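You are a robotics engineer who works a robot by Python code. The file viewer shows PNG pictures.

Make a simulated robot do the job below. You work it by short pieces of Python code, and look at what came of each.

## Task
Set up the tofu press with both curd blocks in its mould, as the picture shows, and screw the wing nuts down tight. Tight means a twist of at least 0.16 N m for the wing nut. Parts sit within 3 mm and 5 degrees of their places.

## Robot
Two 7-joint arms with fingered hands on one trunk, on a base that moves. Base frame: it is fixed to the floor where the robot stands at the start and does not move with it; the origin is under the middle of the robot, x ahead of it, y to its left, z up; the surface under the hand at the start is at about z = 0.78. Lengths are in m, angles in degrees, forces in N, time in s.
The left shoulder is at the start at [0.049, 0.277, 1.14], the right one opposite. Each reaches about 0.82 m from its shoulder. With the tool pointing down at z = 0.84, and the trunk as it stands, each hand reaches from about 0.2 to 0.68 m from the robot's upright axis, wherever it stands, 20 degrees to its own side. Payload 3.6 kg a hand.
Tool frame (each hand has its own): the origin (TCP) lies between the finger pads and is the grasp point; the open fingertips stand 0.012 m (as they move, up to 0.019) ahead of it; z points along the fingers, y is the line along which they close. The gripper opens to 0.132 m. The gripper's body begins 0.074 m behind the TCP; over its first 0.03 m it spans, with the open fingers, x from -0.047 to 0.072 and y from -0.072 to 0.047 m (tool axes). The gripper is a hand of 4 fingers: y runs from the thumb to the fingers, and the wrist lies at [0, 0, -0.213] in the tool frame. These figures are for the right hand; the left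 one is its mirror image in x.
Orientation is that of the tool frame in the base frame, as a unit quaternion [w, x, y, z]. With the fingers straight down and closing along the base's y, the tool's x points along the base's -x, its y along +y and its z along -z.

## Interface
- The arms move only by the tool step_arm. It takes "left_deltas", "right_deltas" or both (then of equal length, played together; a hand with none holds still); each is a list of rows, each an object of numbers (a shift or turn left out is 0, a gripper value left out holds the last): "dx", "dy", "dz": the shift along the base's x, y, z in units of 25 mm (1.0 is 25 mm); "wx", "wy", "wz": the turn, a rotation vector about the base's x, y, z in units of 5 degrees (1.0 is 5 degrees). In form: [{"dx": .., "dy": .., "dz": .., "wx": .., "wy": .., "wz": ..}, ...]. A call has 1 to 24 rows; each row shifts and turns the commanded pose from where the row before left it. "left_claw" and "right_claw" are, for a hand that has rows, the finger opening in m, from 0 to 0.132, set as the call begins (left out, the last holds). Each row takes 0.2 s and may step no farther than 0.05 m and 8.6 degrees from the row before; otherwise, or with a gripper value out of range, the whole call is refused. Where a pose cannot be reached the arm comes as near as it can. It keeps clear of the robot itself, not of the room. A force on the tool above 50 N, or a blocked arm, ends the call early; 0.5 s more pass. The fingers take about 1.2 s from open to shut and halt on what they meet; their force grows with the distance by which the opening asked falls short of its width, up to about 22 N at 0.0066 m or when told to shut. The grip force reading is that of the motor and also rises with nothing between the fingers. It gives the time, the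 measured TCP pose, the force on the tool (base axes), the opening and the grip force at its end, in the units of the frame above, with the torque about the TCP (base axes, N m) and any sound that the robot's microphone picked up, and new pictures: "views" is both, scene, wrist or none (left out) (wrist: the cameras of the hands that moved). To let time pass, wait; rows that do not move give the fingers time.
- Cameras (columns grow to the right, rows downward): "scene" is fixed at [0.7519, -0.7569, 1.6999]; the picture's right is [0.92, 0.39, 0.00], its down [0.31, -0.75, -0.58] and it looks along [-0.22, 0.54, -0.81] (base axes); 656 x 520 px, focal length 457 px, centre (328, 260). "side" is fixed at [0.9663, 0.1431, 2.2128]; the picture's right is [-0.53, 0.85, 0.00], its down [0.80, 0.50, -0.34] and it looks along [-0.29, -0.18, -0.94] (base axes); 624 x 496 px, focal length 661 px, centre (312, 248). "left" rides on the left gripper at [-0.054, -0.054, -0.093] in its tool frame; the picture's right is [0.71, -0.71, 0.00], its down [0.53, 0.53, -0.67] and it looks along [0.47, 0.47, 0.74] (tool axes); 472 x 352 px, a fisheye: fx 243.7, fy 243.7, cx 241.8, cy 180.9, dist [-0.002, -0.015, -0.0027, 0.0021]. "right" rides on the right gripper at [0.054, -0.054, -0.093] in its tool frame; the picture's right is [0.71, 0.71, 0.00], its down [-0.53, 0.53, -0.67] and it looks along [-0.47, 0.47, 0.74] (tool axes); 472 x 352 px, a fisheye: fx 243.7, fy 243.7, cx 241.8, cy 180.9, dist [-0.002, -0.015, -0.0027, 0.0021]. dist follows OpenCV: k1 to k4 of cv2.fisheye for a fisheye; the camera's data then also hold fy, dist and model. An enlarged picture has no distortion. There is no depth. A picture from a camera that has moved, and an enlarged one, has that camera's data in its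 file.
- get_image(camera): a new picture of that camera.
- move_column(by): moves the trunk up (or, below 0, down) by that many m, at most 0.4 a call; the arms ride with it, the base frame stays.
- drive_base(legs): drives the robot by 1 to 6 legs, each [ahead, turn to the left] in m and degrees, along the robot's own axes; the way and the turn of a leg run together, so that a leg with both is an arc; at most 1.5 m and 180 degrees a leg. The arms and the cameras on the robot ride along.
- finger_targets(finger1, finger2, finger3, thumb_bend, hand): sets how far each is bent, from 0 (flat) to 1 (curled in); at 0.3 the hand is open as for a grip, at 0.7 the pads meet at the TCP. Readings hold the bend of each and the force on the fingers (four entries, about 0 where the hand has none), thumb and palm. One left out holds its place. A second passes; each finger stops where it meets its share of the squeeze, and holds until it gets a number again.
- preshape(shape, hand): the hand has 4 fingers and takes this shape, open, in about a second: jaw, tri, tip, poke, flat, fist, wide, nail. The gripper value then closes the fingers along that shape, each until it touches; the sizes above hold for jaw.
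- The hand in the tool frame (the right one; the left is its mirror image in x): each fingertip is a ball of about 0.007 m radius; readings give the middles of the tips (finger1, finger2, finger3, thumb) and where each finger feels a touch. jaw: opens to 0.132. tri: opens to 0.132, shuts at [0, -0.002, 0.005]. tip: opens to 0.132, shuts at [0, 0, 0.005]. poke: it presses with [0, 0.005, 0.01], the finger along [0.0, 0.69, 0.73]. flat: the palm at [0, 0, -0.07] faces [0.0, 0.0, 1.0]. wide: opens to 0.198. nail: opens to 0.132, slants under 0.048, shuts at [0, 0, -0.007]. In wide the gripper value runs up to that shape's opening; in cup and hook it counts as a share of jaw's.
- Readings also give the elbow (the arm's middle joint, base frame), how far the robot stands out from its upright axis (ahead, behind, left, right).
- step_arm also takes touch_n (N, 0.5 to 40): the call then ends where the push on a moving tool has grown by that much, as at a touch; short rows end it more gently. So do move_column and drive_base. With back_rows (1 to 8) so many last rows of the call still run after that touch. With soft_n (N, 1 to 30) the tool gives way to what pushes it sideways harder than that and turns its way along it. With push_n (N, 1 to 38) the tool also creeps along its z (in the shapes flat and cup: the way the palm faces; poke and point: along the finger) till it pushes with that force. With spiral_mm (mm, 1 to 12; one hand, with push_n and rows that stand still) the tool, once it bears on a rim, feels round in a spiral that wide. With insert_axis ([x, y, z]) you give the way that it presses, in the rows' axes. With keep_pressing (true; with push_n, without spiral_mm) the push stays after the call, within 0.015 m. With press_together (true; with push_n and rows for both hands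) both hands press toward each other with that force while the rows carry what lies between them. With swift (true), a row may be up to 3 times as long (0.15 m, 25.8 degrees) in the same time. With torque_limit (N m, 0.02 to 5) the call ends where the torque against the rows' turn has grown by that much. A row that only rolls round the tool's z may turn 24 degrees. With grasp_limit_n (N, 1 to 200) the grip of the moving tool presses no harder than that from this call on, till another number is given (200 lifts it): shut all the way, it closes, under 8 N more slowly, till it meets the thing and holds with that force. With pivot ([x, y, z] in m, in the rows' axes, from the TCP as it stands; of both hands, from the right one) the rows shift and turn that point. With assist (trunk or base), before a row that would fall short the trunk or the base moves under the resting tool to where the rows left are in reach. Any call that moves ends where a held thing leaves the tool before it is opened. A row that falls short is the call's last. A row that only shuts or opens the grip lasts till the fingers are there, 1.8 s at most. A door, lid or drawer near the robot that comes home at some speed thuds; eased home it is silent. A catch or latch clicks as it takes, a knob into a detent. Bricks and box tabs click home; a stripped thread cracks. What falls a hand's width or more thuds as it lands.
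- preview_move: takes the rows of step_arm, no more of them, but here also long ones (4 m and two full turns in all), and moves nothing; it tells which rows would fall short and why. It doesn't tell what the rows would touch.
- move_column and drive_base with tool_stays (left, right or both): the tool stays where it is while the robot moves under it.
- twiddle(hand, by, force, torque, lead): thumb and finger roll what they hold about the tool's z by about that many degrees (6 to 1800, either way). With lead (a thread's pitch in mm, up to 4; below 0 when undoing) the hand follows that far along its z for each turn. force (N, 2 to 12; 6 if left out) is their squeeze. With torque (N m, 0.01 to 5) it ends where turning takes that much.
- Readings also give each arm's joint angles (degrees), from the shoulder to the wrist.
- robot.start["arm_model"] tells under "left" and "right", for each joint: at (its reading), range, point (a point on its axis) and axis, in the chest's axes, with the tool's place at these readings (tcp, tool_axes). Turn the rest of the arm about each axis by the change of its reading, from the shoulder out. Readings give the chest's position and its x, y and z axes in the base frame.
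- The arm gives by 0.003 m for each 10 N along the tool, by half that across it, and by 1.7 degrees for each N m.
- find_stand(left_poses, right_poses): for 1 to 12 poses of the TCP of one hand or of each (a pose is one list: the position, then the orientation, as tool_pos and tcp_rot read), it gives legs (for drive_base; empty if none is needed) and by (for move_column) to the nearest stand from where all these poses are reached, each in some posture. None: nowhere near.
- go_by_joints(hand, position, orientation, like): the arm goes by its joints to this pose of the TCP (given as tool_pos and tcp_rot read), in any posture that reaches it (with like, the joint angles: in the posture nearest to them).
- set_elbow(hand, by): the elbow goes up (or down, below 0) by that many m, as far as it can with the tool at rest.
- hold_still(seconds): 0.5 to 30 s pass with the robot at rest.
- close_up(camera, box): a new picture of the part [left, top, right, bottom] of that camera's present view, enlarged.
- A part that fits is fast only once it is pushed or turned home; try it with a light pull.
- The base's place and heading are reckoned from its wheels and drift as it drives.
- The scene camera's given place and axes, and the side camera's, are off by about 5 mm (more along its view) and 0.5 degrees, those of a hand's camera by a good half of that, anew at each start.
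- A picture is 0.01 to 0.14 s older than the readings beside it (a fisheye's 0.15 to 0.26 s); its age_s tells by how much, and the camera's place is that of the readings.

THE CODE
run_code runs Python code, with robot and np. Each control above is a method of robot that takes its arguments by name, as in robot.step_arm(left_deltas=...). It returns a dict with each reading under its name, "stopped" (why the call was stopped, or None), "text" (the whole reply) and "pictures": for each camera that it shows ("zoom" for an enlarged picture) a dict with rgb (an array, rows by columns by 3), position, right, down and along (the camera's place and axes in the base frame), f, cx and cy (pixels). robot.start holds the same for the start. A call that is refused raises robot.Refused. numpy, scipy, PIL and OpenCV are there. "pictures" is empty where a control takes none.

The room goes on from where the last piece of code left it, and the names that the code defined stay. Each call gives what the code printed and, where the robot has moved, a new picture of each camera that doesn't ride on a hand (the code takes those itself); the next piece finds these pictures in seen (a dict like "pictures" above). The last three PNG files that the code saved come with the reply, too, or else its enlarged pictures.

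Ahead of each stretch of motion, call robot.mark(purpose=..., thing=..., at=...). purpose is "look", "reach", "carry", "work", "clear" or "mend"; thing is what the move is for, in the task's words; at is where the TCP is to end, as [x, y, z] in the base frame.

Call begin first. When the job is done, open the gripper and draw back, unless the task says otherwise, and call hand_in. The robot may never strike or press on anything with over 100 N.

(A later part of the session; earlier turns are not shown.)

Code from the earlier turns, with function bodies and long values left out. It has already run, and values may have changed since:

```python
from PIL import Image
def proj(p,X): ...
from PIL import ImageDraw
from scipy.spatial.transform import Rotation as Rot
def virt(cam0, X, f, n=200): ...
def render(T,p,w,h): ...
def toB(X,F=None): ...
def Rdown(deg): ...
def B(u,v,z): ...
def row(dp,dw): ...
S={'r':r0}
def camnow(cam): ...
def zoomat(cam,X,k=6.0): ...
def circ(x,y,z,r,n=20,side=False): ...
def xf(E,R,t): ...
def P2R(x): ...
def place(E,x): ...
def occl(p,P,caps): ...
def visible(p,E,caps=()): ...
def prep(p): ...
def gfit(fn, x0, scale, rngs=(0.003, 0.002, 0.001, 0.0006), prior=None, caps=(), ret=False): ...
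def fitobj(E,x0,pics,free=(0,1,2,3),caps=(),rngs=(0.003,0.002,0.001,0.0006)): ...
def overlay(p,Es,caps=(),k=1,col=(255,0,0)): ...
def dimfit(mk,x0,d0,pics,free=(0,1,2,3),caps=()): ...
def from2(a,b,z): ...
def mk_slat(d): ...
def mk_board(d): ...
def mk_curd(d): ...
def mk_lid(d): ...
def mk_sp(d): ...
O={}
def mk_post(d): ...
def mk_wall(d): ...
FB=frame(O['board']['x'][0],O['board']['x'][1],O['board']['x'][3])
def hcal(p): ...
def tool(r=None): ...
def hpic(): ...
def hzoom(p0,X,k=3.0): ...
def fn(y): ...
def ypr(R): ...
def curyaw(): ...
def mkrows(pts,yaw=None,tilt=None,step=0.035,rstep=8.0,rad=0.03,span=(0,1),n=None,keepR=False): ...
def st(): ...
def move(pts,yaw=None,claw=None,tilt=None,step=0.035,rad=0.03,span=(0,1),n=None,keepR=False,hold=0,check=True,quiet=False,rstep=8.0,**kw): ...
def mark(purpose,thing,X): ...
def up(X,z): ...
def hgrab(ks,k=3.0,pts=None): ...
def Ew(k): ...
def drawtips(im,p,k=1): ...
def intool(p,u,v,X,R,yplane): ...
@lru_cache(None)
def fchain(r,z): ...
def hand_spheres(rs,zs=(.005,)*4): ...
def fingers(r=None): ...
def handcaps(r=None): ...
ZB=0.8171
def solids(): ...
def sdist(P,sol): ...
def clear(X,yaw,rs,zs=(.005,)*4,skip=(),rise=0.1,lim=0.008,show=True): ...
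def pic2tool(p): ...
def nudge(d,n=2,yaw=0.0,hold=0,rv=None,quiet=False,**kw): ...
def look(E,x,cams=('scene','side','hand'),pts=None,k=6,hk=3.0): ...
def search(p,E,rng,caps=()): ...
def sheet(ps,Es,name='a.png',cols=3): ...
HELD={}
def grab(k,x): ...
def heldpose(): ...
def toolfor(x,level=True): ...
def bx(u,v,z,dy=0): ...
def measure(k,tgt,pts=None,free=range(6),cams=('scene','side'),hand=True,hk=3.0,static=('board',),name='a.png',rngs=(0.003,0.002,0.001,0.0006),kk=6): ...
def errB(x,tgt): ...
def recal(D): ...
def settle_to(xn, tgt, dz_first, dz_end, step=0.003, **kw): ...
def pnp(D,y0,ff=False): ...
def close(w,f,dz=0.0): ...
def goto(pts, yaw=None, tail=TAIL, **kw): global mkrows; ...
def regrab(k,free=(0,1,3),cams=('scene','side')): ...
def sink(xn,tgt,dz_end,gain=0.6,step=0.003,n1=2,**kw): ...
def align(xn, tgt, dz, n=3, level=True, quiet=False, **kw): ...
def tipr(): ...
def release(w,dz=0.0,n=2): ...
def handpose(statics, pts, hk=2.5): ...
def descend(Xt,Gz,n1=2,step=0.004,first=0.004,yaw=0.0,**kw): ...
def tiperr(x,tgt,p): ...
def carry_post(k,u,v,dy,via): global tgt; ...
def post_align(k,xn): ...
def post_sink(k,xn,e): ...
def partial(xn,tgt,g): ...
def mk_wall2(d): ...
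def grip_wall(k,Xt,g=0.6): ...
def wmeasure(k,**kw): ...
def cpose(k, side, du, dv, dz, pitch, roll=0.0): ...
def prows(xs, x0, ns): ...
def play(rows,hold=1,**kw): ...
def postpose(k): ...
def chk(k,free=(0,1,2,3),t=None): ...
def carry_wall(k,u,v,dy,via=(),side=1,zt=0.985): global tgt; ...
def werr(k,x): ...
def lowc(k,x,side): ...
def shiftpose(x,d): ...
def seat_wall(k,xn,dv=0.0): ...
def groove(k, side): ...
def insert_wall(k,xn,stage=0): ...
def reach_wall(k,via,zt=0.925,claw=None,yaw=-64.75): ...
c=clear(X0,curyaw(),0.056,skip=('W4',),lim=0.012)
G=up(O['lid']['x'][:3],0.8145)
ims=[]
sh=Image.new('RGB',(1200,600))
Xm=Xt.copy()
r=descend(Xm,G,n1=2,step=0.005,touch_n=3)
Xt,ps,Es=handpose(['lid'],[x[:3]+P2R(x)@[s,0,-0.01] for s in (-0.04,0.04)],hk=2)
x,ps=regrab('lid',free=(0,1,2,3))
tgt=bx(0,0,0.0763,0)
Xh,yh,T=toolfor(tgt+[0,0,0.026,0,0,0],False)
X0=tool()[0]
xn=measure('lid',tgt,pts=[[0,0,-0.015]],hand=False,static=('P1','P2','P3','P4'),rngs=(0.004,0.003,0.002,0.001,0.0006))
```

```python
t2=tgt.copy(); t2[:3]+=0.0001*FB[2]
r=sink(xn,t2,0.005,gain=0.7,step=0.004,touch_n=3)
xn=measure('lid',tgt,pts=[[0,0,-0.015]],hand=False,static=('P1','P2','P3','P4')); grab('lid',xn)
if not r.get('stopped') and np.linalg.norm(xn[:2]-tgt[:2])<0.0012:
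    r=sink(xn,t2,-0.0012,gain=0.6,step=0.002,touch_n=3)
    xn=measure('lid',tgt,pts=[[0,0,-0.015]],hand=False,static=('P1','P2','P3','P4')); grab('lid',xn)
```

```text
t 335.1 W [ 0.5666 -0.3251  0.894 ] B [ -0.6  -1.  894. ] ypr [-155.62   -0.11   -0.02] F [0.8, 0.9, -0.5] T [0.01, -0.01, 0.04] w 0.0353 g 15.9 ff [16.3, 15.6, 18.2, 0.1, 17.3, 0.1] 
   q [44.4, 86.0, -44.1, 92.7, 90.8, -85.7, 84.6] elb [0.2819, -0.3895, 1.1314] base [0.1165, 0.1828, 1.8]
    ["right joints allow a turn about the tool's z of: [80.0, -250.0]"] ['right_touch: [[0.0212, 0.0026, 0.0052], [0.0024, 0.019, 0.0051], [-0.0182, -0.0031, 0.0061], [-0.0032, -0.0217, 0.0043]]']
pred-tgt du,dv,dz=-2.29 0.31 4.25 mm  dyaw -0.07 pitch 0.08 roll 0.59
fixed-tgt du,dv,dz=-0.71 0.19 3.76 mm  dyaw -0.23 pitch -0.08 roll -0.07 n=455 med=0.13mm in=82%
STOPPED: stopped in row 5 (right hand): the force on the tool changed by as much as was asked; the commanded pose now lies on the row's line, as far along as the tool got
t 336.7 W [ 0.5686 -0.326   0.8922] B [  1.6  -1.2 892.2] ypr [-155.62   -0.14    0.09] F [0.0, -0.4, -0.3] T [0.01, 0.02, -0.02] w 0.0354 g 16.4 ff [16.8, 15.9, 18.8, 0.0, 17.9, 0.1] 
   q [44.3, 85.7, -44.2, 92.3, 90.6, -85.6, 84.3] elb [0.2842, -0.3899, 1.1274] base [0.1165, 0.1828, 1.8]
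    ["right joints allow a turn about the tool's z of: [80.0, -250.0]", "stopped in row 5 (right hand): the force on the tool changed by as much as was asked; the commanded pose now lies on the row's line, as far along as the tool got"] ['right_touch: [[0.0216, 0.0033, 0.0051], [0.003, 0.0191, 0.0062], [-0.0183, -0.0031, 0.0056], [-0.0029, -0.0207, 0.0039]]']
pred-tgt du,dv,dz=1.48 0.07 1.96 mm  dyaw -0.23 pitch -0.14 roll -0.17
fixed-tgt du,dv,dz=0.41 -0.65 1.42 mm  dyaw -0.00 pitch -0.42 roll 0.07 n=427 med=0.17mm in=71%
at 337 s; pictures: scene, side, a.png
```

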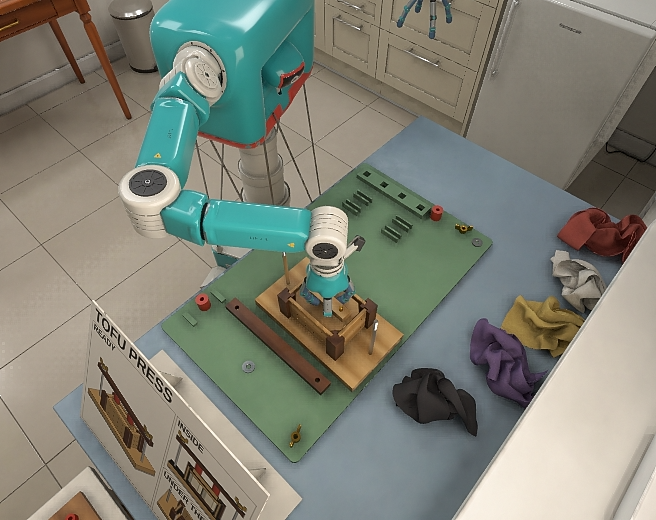

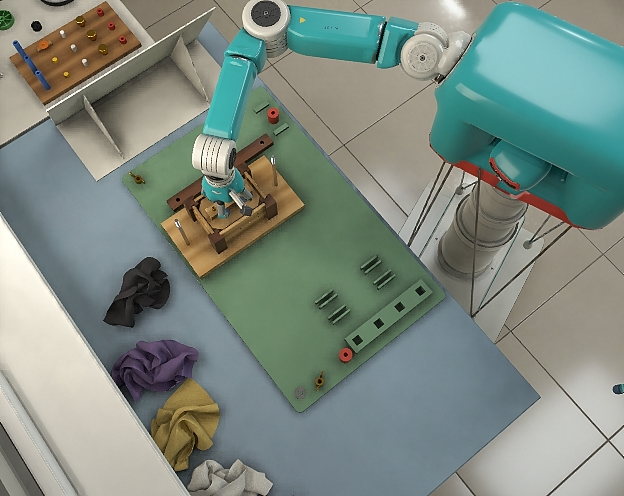

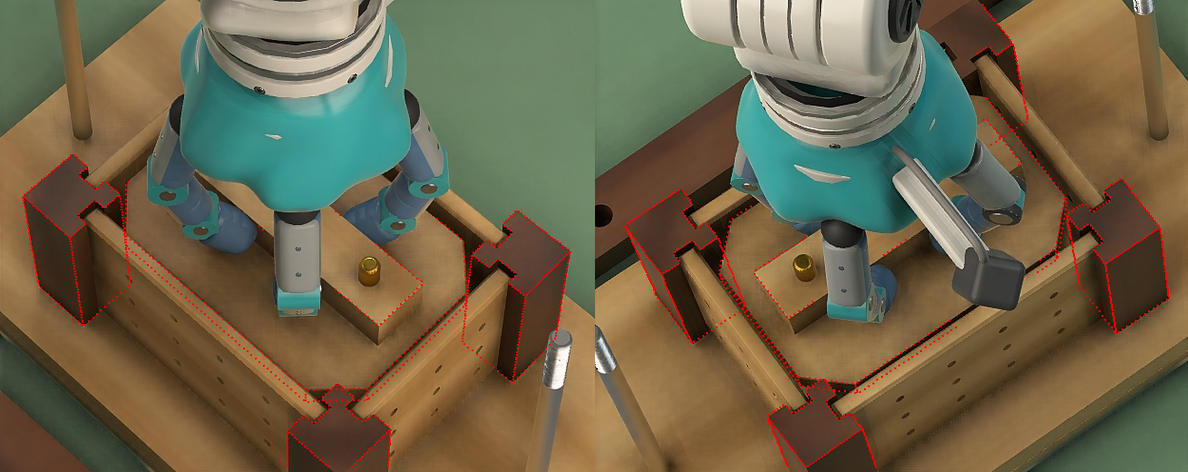

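```python
mark('clear','lid',tool()[0]+[0,0,0.04])
r=release(0.054,dz=-0.0008,n=3); O['lid']['x']=tgt.copy()
assert max(r['right_finger forces'])<1.0
G=up(O['spL']['x'][:3],0.8143); print(clear(G,-156,0.05,lim=0.015,show=False))
X0=tool()[0]; mark('reach','spacer',G)
goto([up(X0,0.93),B(0.0,0.10,0.93),up(G,0.89),up(G,0.838)],yaw=-156,span=(0.2,0.9),rad=0.025); print(tipr())
x=O['spL']['x']; Xt,ps,Es=handpose(['spL'],[x[:3]],hk=2.5)
print('true err',np.round((toB(Xt)-toB(G))*1000,1)); sheet(ps,[Es])
O['lid']['x']=chk('lid',free=range(6))
```

```text
released: w 0.0557 tips [33.4 34.6 34.1 33.7] ff [0.0, 0.0, 0.1, 0.0, 0.0, 0.1] None F [0.0, 0.6, -0.6]
{'spL': (10.4, 'tip3'), 'rack': (-1.1, 'tip3')}
t 342.9 W [0.7069 0.0637 0.8395] B [ -8.2 412.2 839.5] ypr [-156.09    0.2     0.16] F [-0.1, 0.7, 0.4] T [-0.01, -0.02, 0.01] w 0.0557 g 0.1 ff [0.0, 0.1, 0.1, 0.0, 0.0, 0.0] 
   q [74.1, 23.1, -58.0, 54.7, 70.2, -90.6, 110.0] elb [0.4779, -0.111, 1.0572] base [0.1165, 0.1828, 1.8]
    ["right joints allow a turn about the tool's z of: [60.0, -280.0]"] []
   err [-0.6  1.3  1.5]
[33.4 34.6 34.1 33.7]
hand-cam shift [ 0.73  0.87 -0.04] [-0.01  0.3   0.  ] n=77 med=0.03mm in=87%
true err [-0.2  2.4 25.1]
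lid B [ 0.58 -0.43 77.74] [-0.11 -0.16  0.11] n=709 med=0.13mm in=78%
at 343 s; pictures: scene, side, a.png
```

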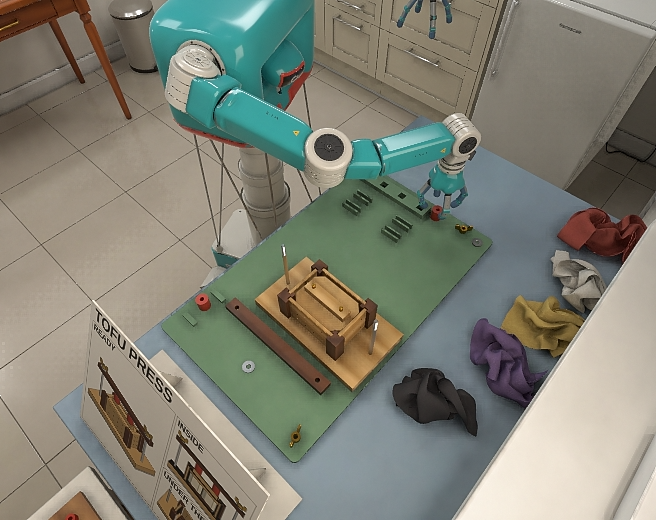

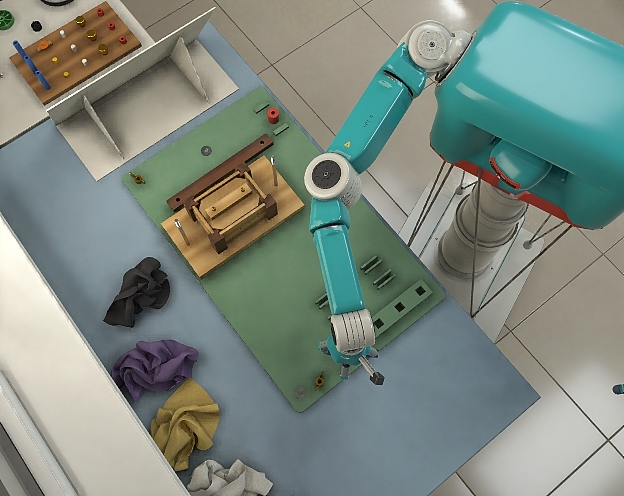

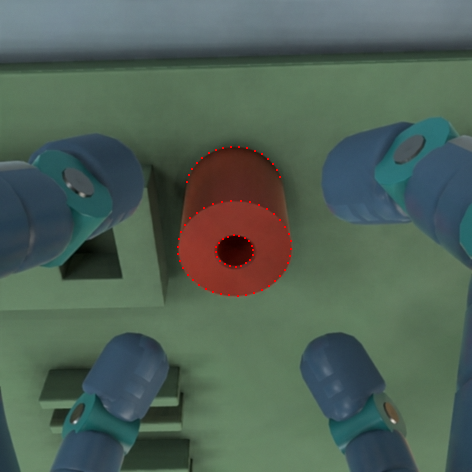

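```python
G=up(O['spL']['x'][:3],0.8178); print(clear(G,-156,0.046,lim=0.015,show=False))
Xm=(Xt+tool()[0])/2; Xm[:2]=G[:2]+0.7*(Xm[:2]-G[:2])
r=descend(Xm,G,n1=2,step=0.005,right_claw=0.046,touch_n=3); assert not r.get('stopped')
close(0.0,12); print(tipr())
x=O['spL']['x']; ps=look(None,x,cams=('scene','side','hand')); xq,info=fitobj(O['spL']['E'],x,ps[:2],free=(0,1,2)); print(errB(xq,x),info)
xh_,info=fitobj(O['spL']['E'],x,ps[2:],free=(0,1)); print(errB(xh_,x),info)
sheet(ps,[place(O['spL']['E'],xq)],cols=3)
```

```text
{'spL': (8.4, 'tip1'), 'rack': (2.5, 'tip3')}
t 344.5 W [0.7061 0.0615 0.8172] B [ -8.2 409.8 817.2] ypr [-156.09    0.2     0.16] F [0.1, -0.5, -0.8] T [0.01, 0.0, -0.01] w 0.0458 g 0.2 ff [0.1, 0.1, 0.1, 0.0, 0.1, 0.1] 
   q [73.4, 22.9, -60.8, 53.4, 71.3, -87.5, 109.5] elb [0.4757, -0.1143, 1.0527] base [0.1165, 0.1828, 1.8]
    ["right joints allow a turn about the tool's z of: [60.0, -280.0]"] []
   err [-0.5 -1.  -0.6] tips [28.9 29.1 29.6 29.9]
t 346.7 W [0.7062 0.0613 0.8152] B [ -8.  409.7 815.2] ypr [-156.09    0.09    0.14] F [-0.9, 0.3, 0.1] T [0.0, 0.02, -0.02] w 0.0223 g 11.6 ff [10.9, 11.4, 10.6, 0.0, 12.0, 0.0] 
   q [73.3, 22.9, -60.8, 53.5, 71.2, -87.5, 109.6] elb [0.4742, -0.1141, 1.0514] base [0.1165, 0.1828, 1.8]
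    ["right joints allow a turn about the tool's z of: [60.0, -280.0]"] ['right_mean force: [-0.02, 0.11, 0.23]', 'right_touch: [[0.0149, -0.0002, 0.0053], [0.0004, 0.0139, 0.0044], [-0.0128, 0.0002, 0.0043], [-0.0002, -0.0133, 0.005]]']
[17.7 18.1 16.2 17.1]
du,dv,dz=-1.67 3.52 -5.53 mm  dyaw 0.00 pitch 0.00 roll 0.00 n=37 med=0.09mm in=97%
du,dv,dz=-0.04 -1.93 0.00 mm  dyaw 0.00 pitch 0.00 roll 0.00 n=62 med=0.10mm in=89%
at 347 s; pictures: scene, side, a.png
```

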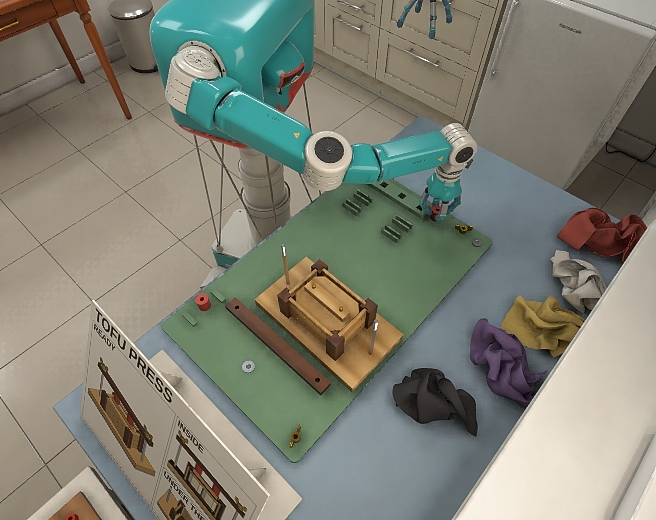

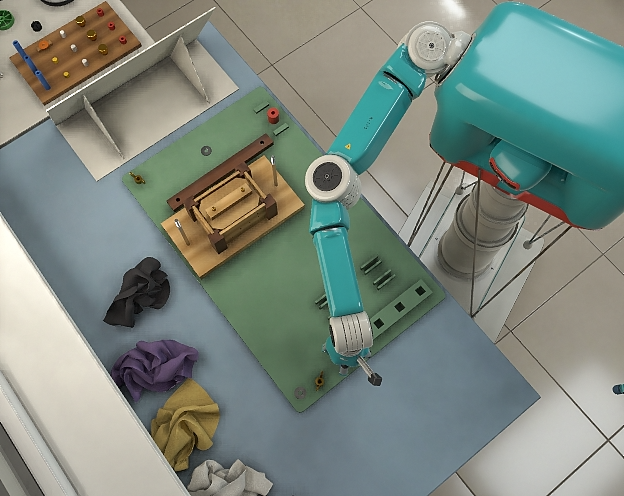

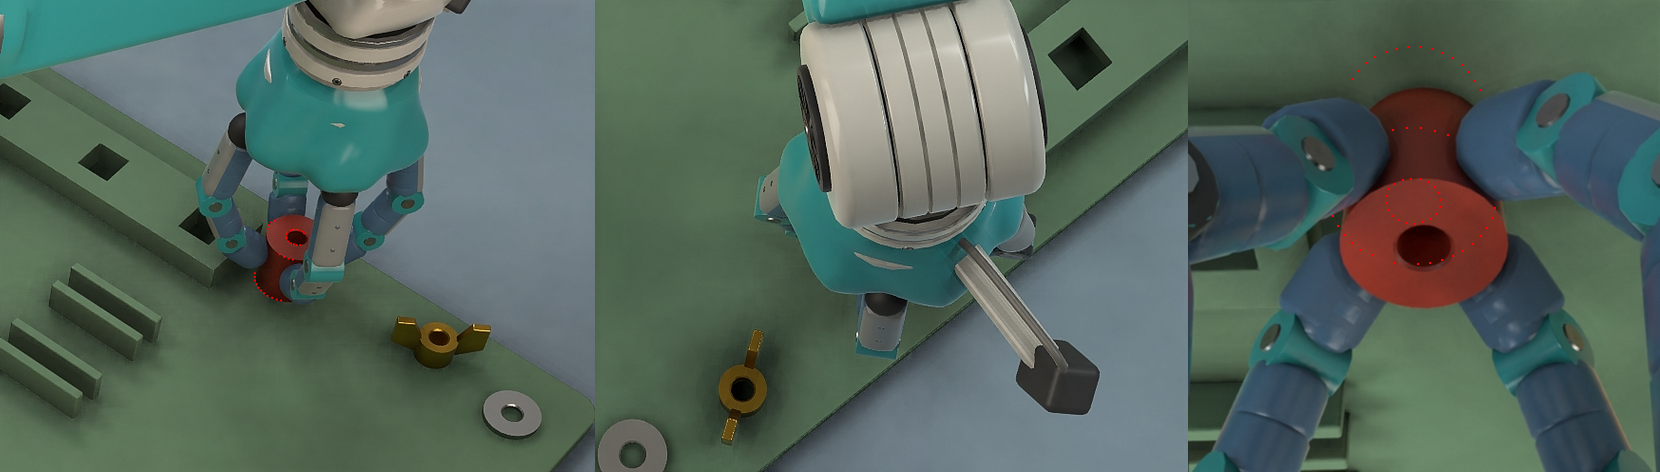

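```python
xl=O['lid']['x']; PIN={}
def pinE():
    return np.vstack([circ(0.0040,-0.0008),circ(0.0040,-0.010)])
ims=[]
for s in (1,-1):
    P=xl[:3]+P2R(xl)@[s*0.038,0,0.010]; PIN[s]=P
    for cam in ('scene','side'):
        t=zoomat(cam,P); p=virt(camnow(cam),P,16000 if cam=='scene' else 23000,400); im=Image.fromarray(render([t],p,400,400)); d=ImageDraw.Draw(im)
        for r_,z_ in ((0.004,-0.010),(0.004,-0.001),(0.003,0)):
            for a in np.arange(0,360,15):
                u_,v_=proj(p,P+[r_*np.cos(np.radians(a)),r_*np.sin(np.radians(a)),z_]); d.ellipse([u_-1,v_-1,u_+1,v_+1],fill=(255,0,0))
        ims.append(im)
sh=Image.new('RGB',(800,800)); [sh.paste(im,((i%2)*400,(i//2)*400)) for i,im in enumerate(ims)]; sh.save('b.png')
print({s:np.round(toB(PIN[s])*1000,2) for s in PIN})
```

```text
{1: array([ 38.56,  -0.53, 904.94]), -1: array([-37.44,  -0.38, 904.73])}
at 347 s; pictures: b.png
```

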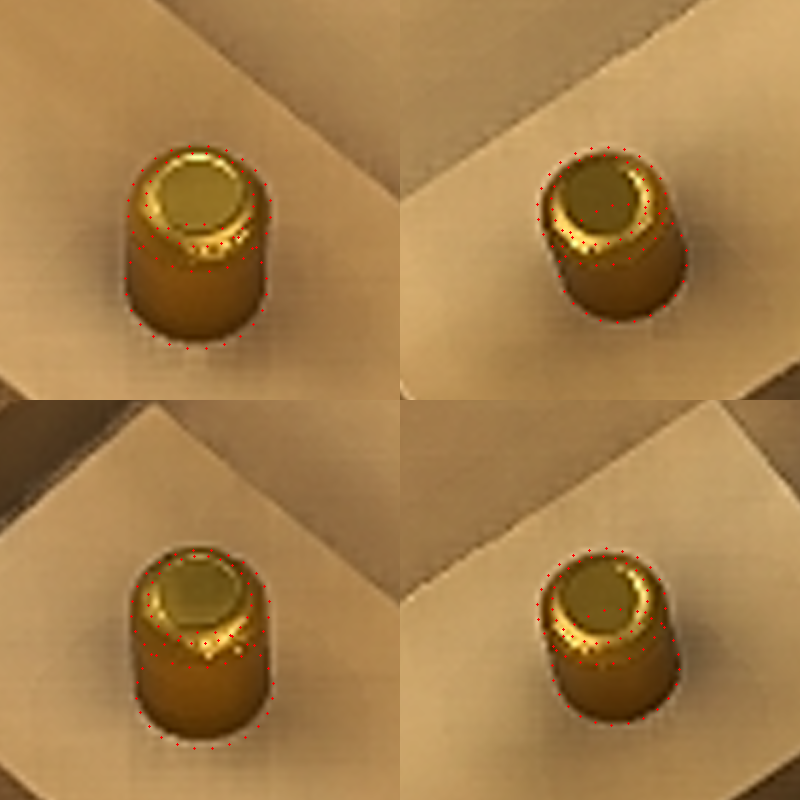

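```python
def carry_sp(k,s,via,yaw=None):
    global tgt
    X0=tool()[0]; x=O[k]['x'].copy(); x[:2]=X0[:2]; x[3]=curyaw(); x[4:]=0; grab(k,x); HELD['R']=Rdown(curyaw()).T@P2R(x)
    tgt=np.r_[PIN[s]+[0,0,0.020],curyaw() if yaw is None else yaw,0,0]; Xh,yh,T=toolfor(tgt+[0,0,0.016,0,0,0],False)
    mark('carry','spacer',toolfor(tgt,False)[0])
    goto([up(X0,X0[2]+0.04)]+via+[up(Xh,0.962),Xh],yaw=yh,span=(0.15,0.85),rad=0.03,tail=[0.006,0.004,0.003,0.002])
    return spmeasure(k)
def spmeasure(k,rngs=(0.004,0.003,0.002,0.001,0.0006)):
    x=measure(k,tgt,pts=[[0,0,-0.02]],free=(0,1,2),hand=True,hk=2.5,static=('lid',),rngs=rngs); grab(k,x)
    xh,info=fitobj(O[k]['E'],heldpose(),S['hp'],free=(0,1,2,4,5)); print('hand cam',errB(xh,tgt),info); return x
xn=carry_sp('spL',1,[B(0.0,0.30,0.90),B(0.03,0.10,0.962)])
```

```text
t 351.0 W [ 0.6042 -0.3389  0.938 ] B [ 39.5  -0.5 938. ] ypr [-156.09   -0.25    0.06] F [0.4, 0.9, 0.0] T [-0.03, -0.03, 0.0] w 0.0224 g 12.1 ff [10.8, 11.4, 10.7, 0.1, 11.9, 0.0] 
   q [52.8, 80.8, -43.1, 81.2, 88.9, -94.5, 79.7] elb [0.3151, -0.3776, 1.13] base [0.1165, 0.1828, 1.8]
    ["right joints allow a turn about the tool's z of: [90.0, -250.0]"] ['right_touch: [[0.014, -0.0004, 0.0052], [0.0003, 0.0144, 0.0046], [-0.0131, 0.0012, 0.0056], [0.0003, -0.0128, 0.0049]]']
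   err [0.9 0.  1.1]
pred-tgt du,dv,dz=0.95 0.03 17.14 mm  dyaw -0.00 pitch -0.25 roll 0.06
fixed-tgt du,dv,dz=0.90 1.31 16.56 mm  dyaw -0.00 pitch -0.25 roll 0.06 n=13 med=0.02mm in=100%
hand cam du,dv,dz=1.10 0.47 17.54 mm  dyaw -0.00 pitch -0.38 roll 0.33 n=62 med=0.08mm in=84%
at 351 s; pictures: scene, side, a.png
```

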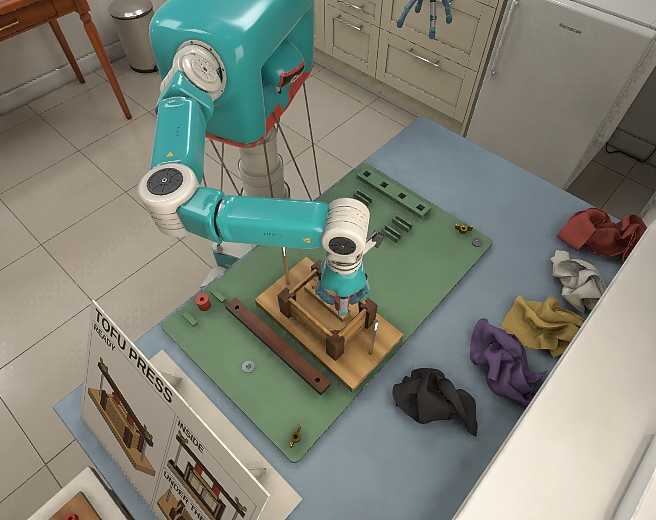

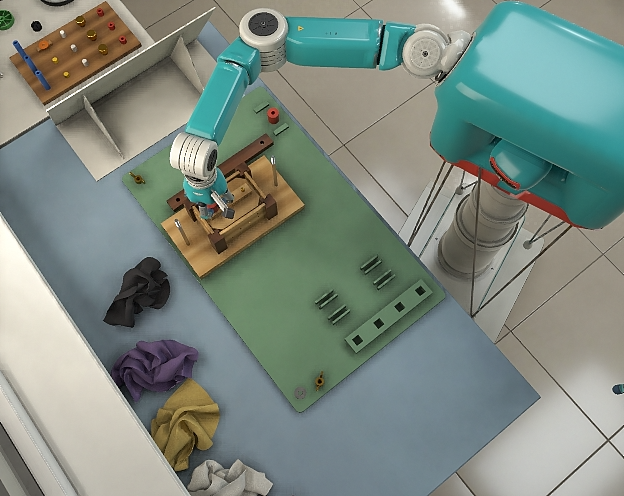

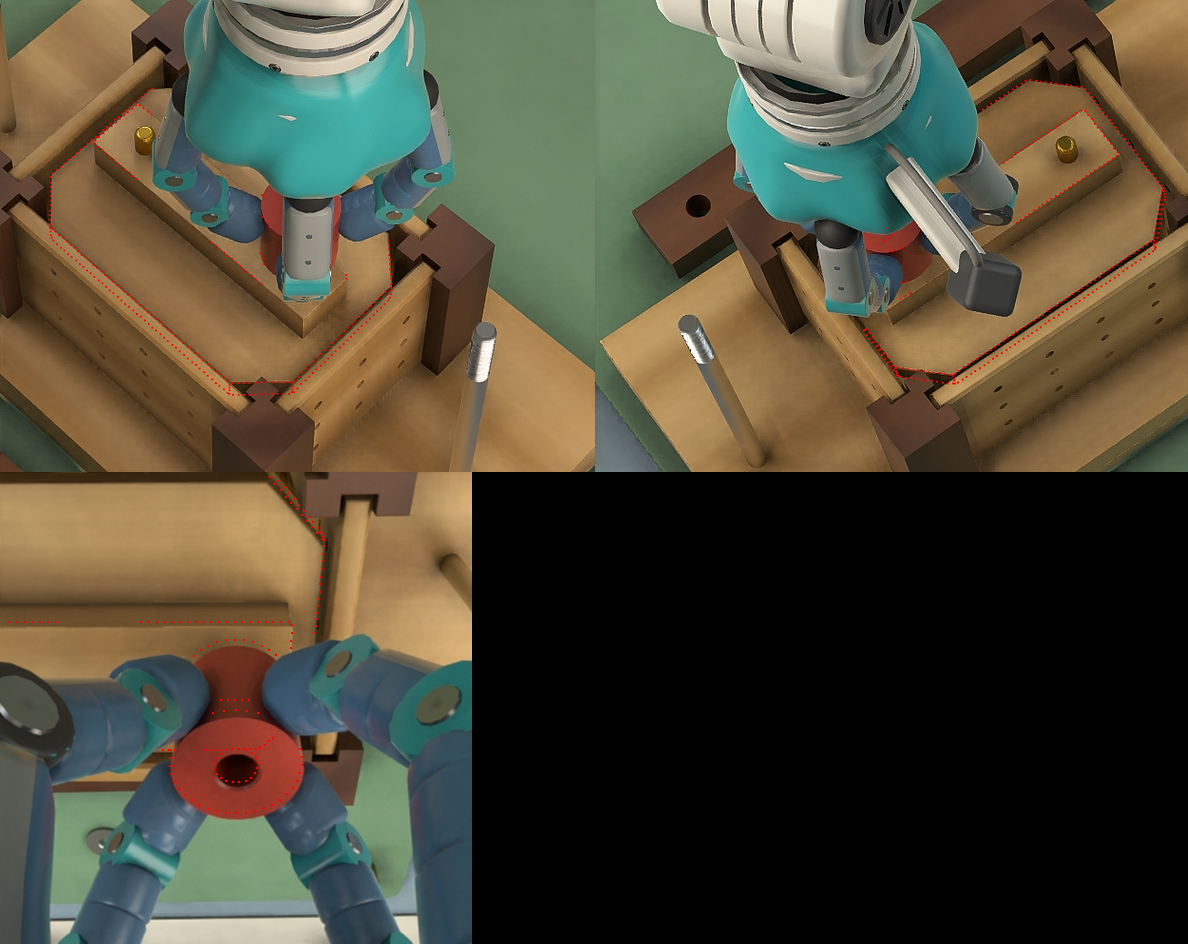

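```python
def hmeasure(k,statics,pts,free=(0,1,2,4,5),hk=2.0,name='a.png'):
    X,R=tool(); x0=heldpose()
    h0,hp=hgrab(None,hk,pts); base=[hcal(p) for p in hp]
    Es=np.vstack([Ew(q) for q in statics])
    xh,info1=fitobj(O[k]['E'],x0,base,free=free,rngs=(0.003,0.002,0.001,0.0006))
    def mv(p,y):
        q=dict(p); Q=Rot.from_rotvec(y[3:]).as_matrix(); q['position']=X+Q@(p['position']-X)+y[:3]
        for a in ('right','down','along'): q[a]=Q@p[a]
        return q
    y,info=gfit(lambda y:[(mv(p,y),Es) for p in base],np.zeros(6),[.001]*3+[.003]*3,rngs=(0.003,0.002,0.001,0.0006),prior=[.002]*3+[.004]*3)
    Q=Rot.from_rotvec(y[3:]).as_matrix(); x=xh.copy(); x[:3]=X+Q@(xh[:3]-X)+y[:3]
    e=Rot.from_matrix(Q@P2R(xh)).as_euler('ZYX',degrees=True); x[4:]=e[1:]
    print('pred',errB(x0,tgt)); print('in-hand',errB(xh,tgt),info1); print('cam shift',np.round(y[:3]*1000,2),np.round(np.degrees(y[3:]),2),info); print('RESULT',errB(x,tgt))
    ps=[mv(p,y) for p in base]; sheet(ps,[Es,place(O[k]['E'],x)],name); return x
xn=hmeasure('spL',['lid','P2','P4','P1','P3'],[tgt[:3]-[0,0,0.02],tgt[:3]+0.03*FB[2]-[0,0,0.03]],hk=1.6)
print(np.round(tiperr(xn,tgt,[0,0,-0.03])*1000,2))
```

```text
pred du,dv,dz=0.90 1.31 16.56 mm  dyaw -0.00 pitch -0.25 roll 0.06
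in-hand du,dv,dz=1.17 0.21 17.34 mm  dyaw -0.00 pitch -0.28 roll 0.29 n=126 med=0.10mm in=81%
cam shift [0.5  2.1  1.34] [-0.33  0.03  0.04] n=1352 med=0.14mm in=76%
RESULT du,dv,dz=0.89 2.38 18.68 mm  dyaw -0.00 pitch -0.44 roll 0.57
[ 0.94  2.   18.69]
at 351 s; pictures: a.png
```

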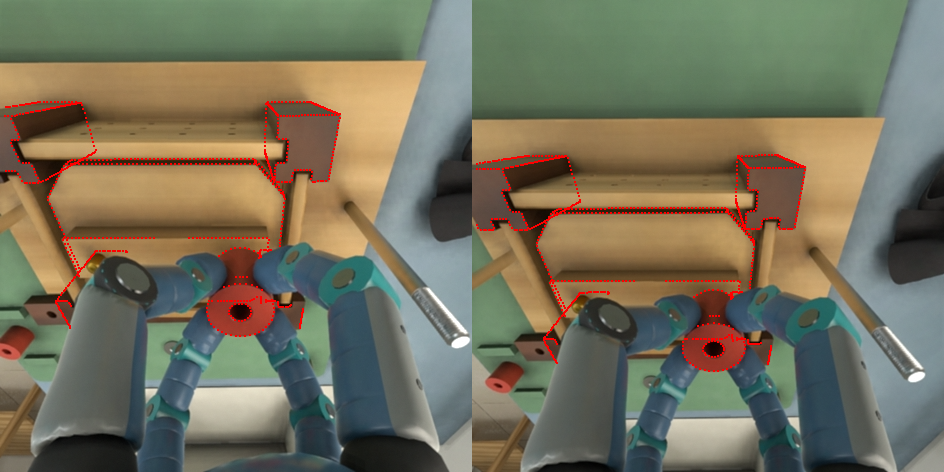

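```python
def fixfit(k,x0,free=(0,1,2),name='b.png',f=(7000,10000),dz=-0.015,rngs=(0.002,0.001,0.0006),nocaps=True):
    ps=look(None,x0,cams=('scene','side'),pts=[x0[:3]+[0,0,dz]])
    if nocaps:
        for p in ps: p['caps']=[]
    x,info=fitobj(O[k]['E'],x0,ps,free=free,rngs=rngs); print('fixed',errB(x,tgt),info); ims=[]
    for p,ff in zip(ps,f):
        q=virt(camnow(p['cam']),x[:3]+[0,0,dz],ff,500); im=Image.fromarray(render([p],q,500,500)); d=ImageDraw.Draw(im); E=place(O[k]['E'],x)
        for P in E[visible(dict(q,caps=[],rgb=np.zeros((500,500,3))),E)][:,:3]:
            u_,v_=proj(q,P); d.ellipse([u_-1,v_-1,u_+1,v_+1],fill=(0,255,255))
        ims.append(im)
    sh=Image.new('RGB',(1000,500)); [sh.paste(im,(i*500,0)) for i,im in enumerate(ims)]; sh.save(name); return x
x=heldpose(); x[:3]=tgt[:3]+0.00095*FB[1]+0.0014*FB[2]+[0,0,0.0175]
xf=fixfit('spL',x)
```

```text
fixed du,dv,dz=0.95 1.31 16.70 mm  dyaw -0.00 pitch -0.25 roll 0.06 n=94 med=0.13mm in=68%
at 351 s; pictures: b.png
```

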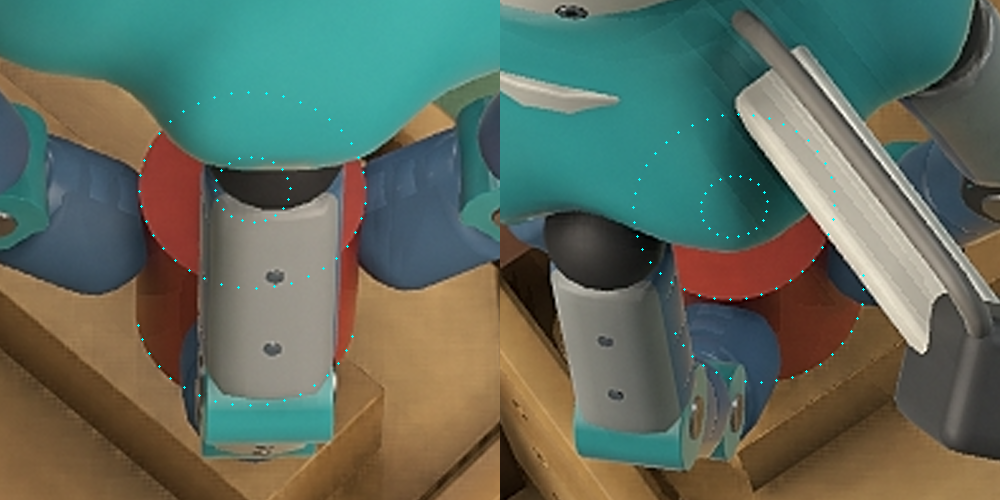

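```python
def seat_sp(k,xf):
    grab(k,xf)
    for it in range(2):
        r=sink(xf,tgt,0.0115,gain=0.72,step=0.003,touch_n=3); xf=fixfit(k,heldpose()); grab(k,xf)
        if np.linalg.norm(xf[:2]-tgt[:2])<0.0009: break
    else: return xf,False
    r=sink(xf,tgt,-0.001,gain=0.5,step=0.003,touch_n=3); xf=fixfit(k,heldpose()); grab(k,xf)
    return xf,xf[2]-tgt[2]<0.0016
xf,ok=seat_sp('spL',xf); print(ok)
```

```text
t 352.3 W [ 0.6018 -0.337   0.9332] B [ 36.6   0.4 933.2] ypr [-156.09   -0.25    0.06] F [-0.6, 0.5, 0.5] T [0.0, 0.0, -0.02] w 0.0224 g 12.1 ff [10.8, 11.4, 10.6, 0.0, 11.9, 0.0] 
   q [51.9, 80.9, -43.1, 81.9, 88.9, -93.8, 80.0] elb [0.3158, -0.3755, 1.1283] base [0.1165, 0.1828, 1.8]
    ["right joints allow a turn about the tool's z of: [90.0, -250.0]"] ['right_touch: [[0.0143, -0.0011, 0.0053], [0.0001, 0.014, 0.0051], [-0.0131, 0.0016, 0.0048], [-0.0004, -0.013, 0.0044]]']
Traceback (most recent call last):
  File "code138", line 4, in seat_sp
    r=sink(xf,tgt,0.0115,gain=0.72,step=0.003,touch_n=3); xf=fixfit(k,heldpose()); grab(k,xf)
                                                             ~~~~~~^^^^^^^^^^^^^^
  File "code137", line 5, in fixfit
    x,info=fitobj(O[k]['E'],x0,ps,free=free,rngs=rngs); print('fixed',errB(x,tgt),info); ims=[]
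           ~~~~~~^^^^^^^^^^^^^^^^^^^^^^^^^^^^^^^^^^^^^
  File "code34", line 79, in fitobj
    pics=[p for p in pics if visible(p,place(E,x0)).sum()>3]
                                       ~~~~~^^^^^^
  File "code34", line 32, in place
    def place(E,x): return xf(E,P2R(x),np.array(x[:3]))
                           ~~^^^^^^^^^^^^^^^^^^^^^^^^^^
TypeError: 'numpy.ndarray' object is not callable
at 352 s; pictures: scene, side, 1483_zoom.png, 1484_zoom.png
```

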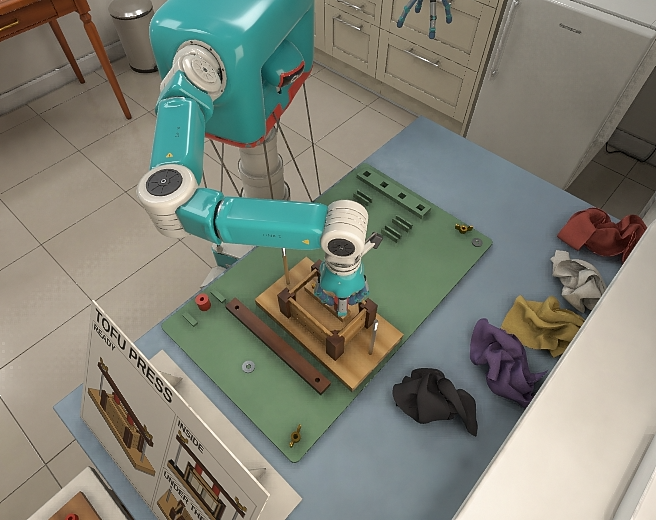

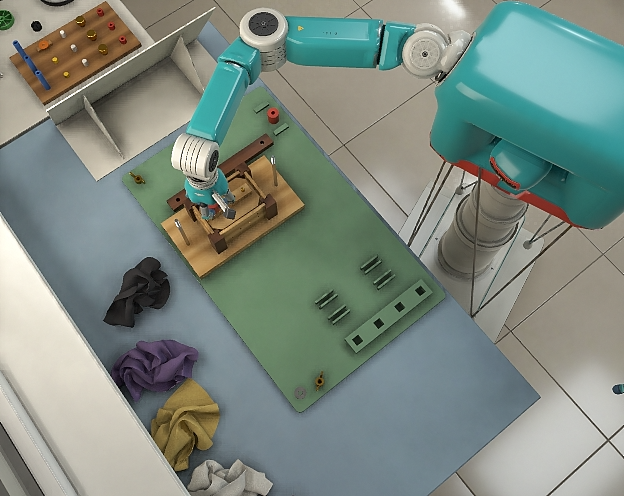

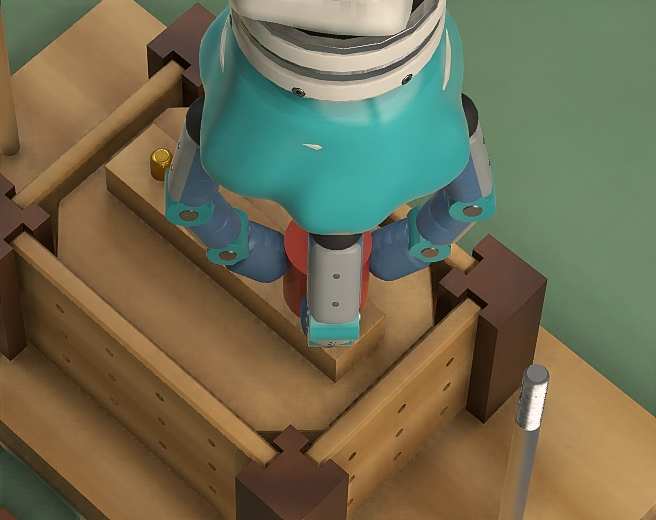

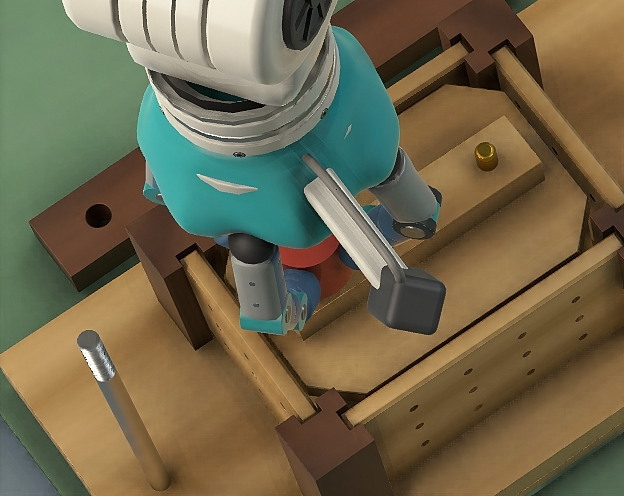

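```python
print(O['spL']['E'].shape,O['lid']['E'].shape)
def xf(E,R,t): return np.hstack([E[:,0:3]@R.T+t]+[E[:,i:i+3]@R.T for i in range(3,E.shape[1],3)])
def seat_sp(k,x,first=True):
    grab(k,x)
    for it in range(3):
        if (it or not first) and np.linalg.norm(x[:2]-tgt[:2])<0.0009: break
        if it==2: return x,False
        r=sink(x,tgt,0.0112,gain=0.72,step=0.003,touch_n=3); x=fixfit(k,heldpose(),rngs=(0.003,0.002,0.001,0.0006)); grab(k,x)
    r=sink(x,tgt,-0.001,gain=0.5,step=0.003,touch_n=3); x=fixfit(k,heldpose(),rngs=(0.003,0.002,0.001,0.0006)); grab(k,x)
    return x,x[2]-tgt[2]<0.0016
x=heldpose(); x[:2]=tgt[:2]
xn=fixfit('spL',x,rngs=(0.003,0.002,0.001,0.0006))
if np.linalg.norm(xn[:2]-tgt[:2])<0.0009:
    xn,ok=seat_sp('spL',xn,first=False); print(ok)
```

```text
(100, 12) (536, 12)
fixed du,dv,dz=-1.22 1.05 10.83 mm  dyaw -0.00 pitch -0.25 roll 0.06 n=97 med=0.12mm in=62%
at 352 s; pictures: b.png
```

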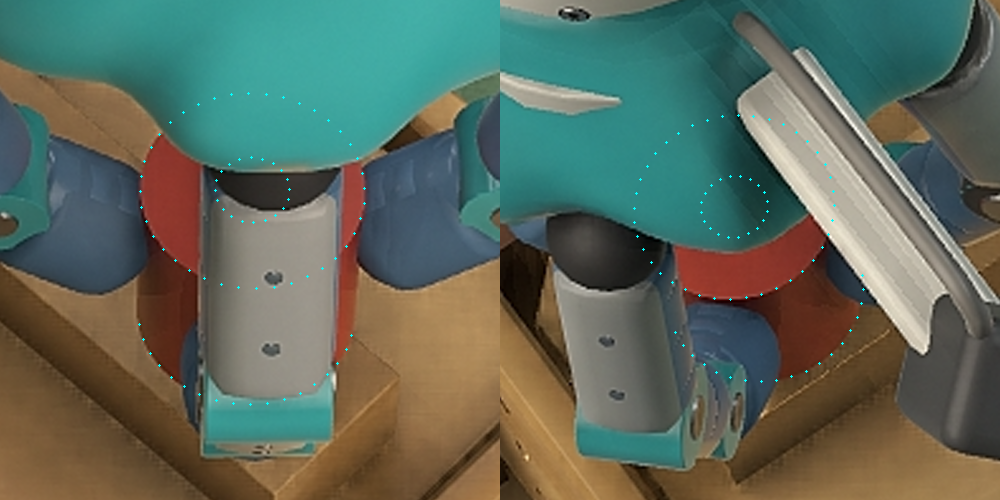

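```python
grab('spL',xn)
r=play(prows([np.r_[xn[:2]+0.75*(tgt[:2]-xn[:2]),xn[2]-0.0003,xn[3:]]],xn,[2]))
x=heldpose(); x[:2]=tgt[:2]; xn=fixfit('spL',x,rngs=(0.003,0.002,0.001,0.0006))
if np.linalg.norm(xn[:2]-tgt[:2])<0.0009:
    xn,ok=seat_sp('spL',xn,first=False); print(ok)
```

```text
t 353.4 W [ 0.6022 -0.3403  0.9309] B [ 38.1  -2.5 930.9] ypr [-156.09   -0.14    0.09] F [0.2, -0.3, -0.6] T [0.0, -0.01, -0.06] w 0.0223 g 11.9 ff [10.8, 11.5, 10.5, 0.0, 12.0, 0.0] 
   q [51.9, 80.8, -43.1, 81.3, 88.8, -93.7, 79.5] elb [0.3148, -0.3755, 1.1287] base [0.1165, 0.1828, 1.8]
    ["right joints allow a turn about the tool's z of: [90.0, -250.0]"] ['right_touch: [[0.014, -0.0002, 0.0052], [-0.0004, 0.0138, 0.0052], [-0.013, 0.0013, 0.0048], [0.0001, -0.0134, 0.0046]]']
fixed du,dv,dz=0.26 -0.68 10.44 mm  dyaw -0.00 pitch -0.14 roll 0.09 n=98 med=0.13mm in=65%
t 355.3 W [ 0.6012 -0.3386  0.9207] B [ 36.6  -1.3 920.7] ypr [-156.09   -0.14    0.09] F [0.3, -1.4, 2.3] T [0.02, -0.04, -0.04] w 0.0223 g 12.2 ff [10.9, 11.7, 10.2, 0.1, 12.0, 0.0] 
   q [50.8, 80.5, -43.2, 81.5, 88.4, -92.5, 79.6] elb [0.3136, -0.3751, 1.125] base [0.1165, 0.1828, 1.8]
    ["right joints allow a turn about the tool's z of: [90.0, -250.0]"] ['right_touch: [[0.0143, -0.0008, 0.0054], [-0.0004, 0.0143, 0.0055], [-0.0136, 0.0012, 0.0053], [0.0, -0.0127, 0.0049]]']
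fixed du,dv,dz=-0.08 -0.79 0.12 mm  dyaw -0.00 pitch -0.14 roll 0.09 n=89 med=0.10mm in=69%
True
at 355 s; pictures: scene, side, b.png
```

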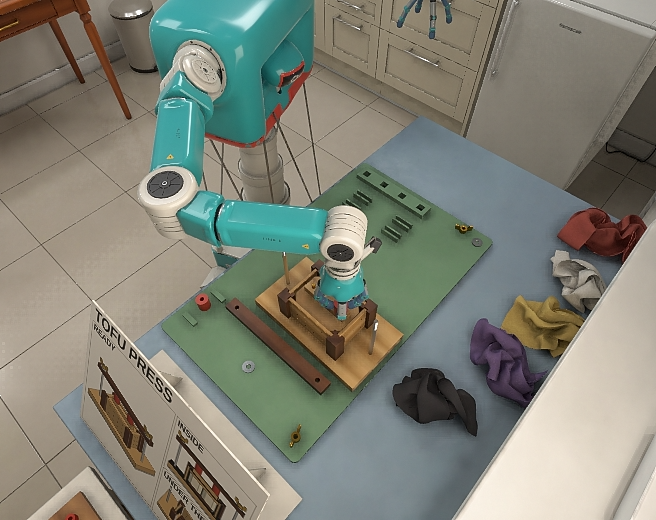

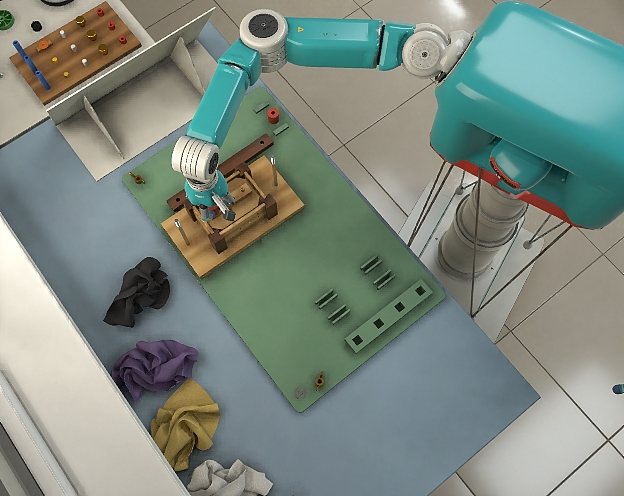

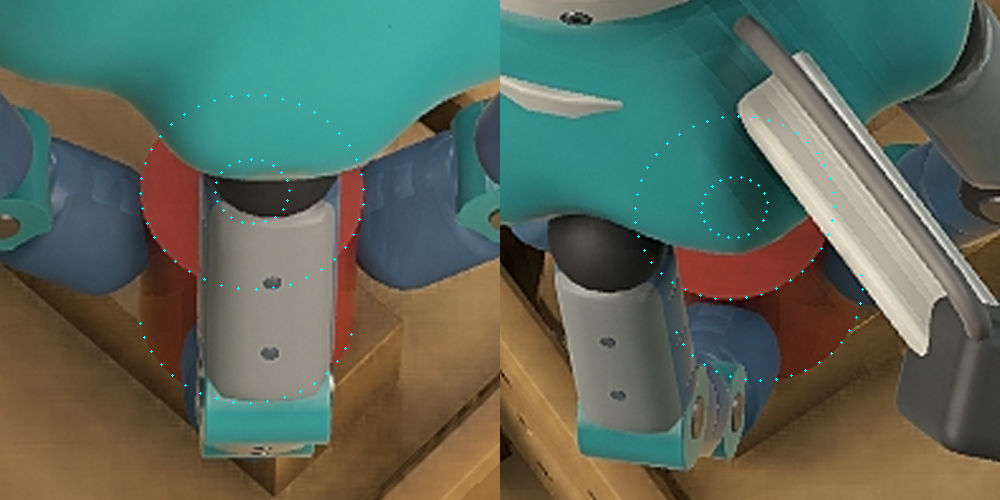

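```python
mark('clear','spacer',tool()[0]+[0,0,0.03])
r=release(0.048,n=3); O['spL']['x']=np.r_[xn[:2],tgt[2],0,0,0]
assert max(r['right_finger forces'])<1.0
G=up(O['spR']['x'][:3],0.8160); print(clear(G,-156,0.05,lim=0.015,show=False))
X0=tool()[0]; mark('reach','spacer',G)
goto([up(X0,0.962),B(-0.07,-0.095,0.95),up(G,0.89),up(G,0.838)],yaw=-156,span=(0.2,0.9),rad=0.02); print(tipr())
x=O['spR']['x']; Xt,ps,Es=handpose(['spR'],[x[:3]],hk=2.5)
print('true err',np.round((toB(Xt)-toB(G))*1000,1)); sheet(ps,[Es])
O['lid']['x']=chk('lid',free=range(6)); O['spL']['x']=chk('spL',free=(0,1,2))
xl=O['lid']['x']; PIN={s:xl[:3]+P2R(xl)@[s*0.038,0,0.010] for s in (1,-1)}
```

```text
released: w 0.0477 tips [30.7 30.9 31.4 29.6] ff [0.0, 0.0, 0.0, 0.0, 0.0, 0.1] None F [0.2, -0.2, 0.0]
{'bar': (11.2, 'f1.2'), 'spR': (10.4, 'tip1')}
t 360.9 W [ 0.2964 -0.3935  0.837 ] B [-228.5 -161.4  837. ] ypr [-156.09    0.34    0.07] F [-0.2, 0.0, 0.4] T [-0.02, 0.02, 0.05] w 0.0477 g 0.0 ff [0.1, 0.0, 0.0, 0.0, 0.1, 0.0] 
   q [21.0, 130.6, -76.9, 125.4, 108.2, -28.5, 63.3] elb [0.1461, -0.3574, 1.3002] base [0.1165, 0.1828, 1.8]
    ["right joints allow a turn about the tool's z of: [150.0, -240.0]"] []
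   err [ 0.4 -1.  -1. ]
[30.7 30.9 31.4 29.6]
hand-cam shift [0.06 0.36 1.38] [-0.17  0.26 -0.  ] n=77 med=0.05mm in=90%
true err [ 0.3 -0.7 22.4]
lid B [ 0.66 -0.65 77.71] [-0.42 -0.17  0.18] n=706 med=0.15mm in=75%
spL B [ 38.44  -1.31 107.94] [20.92  0.    0.  ] n=157 med=0.07mm in=94%
at 361 s; pictures: scene, side, a.png
```

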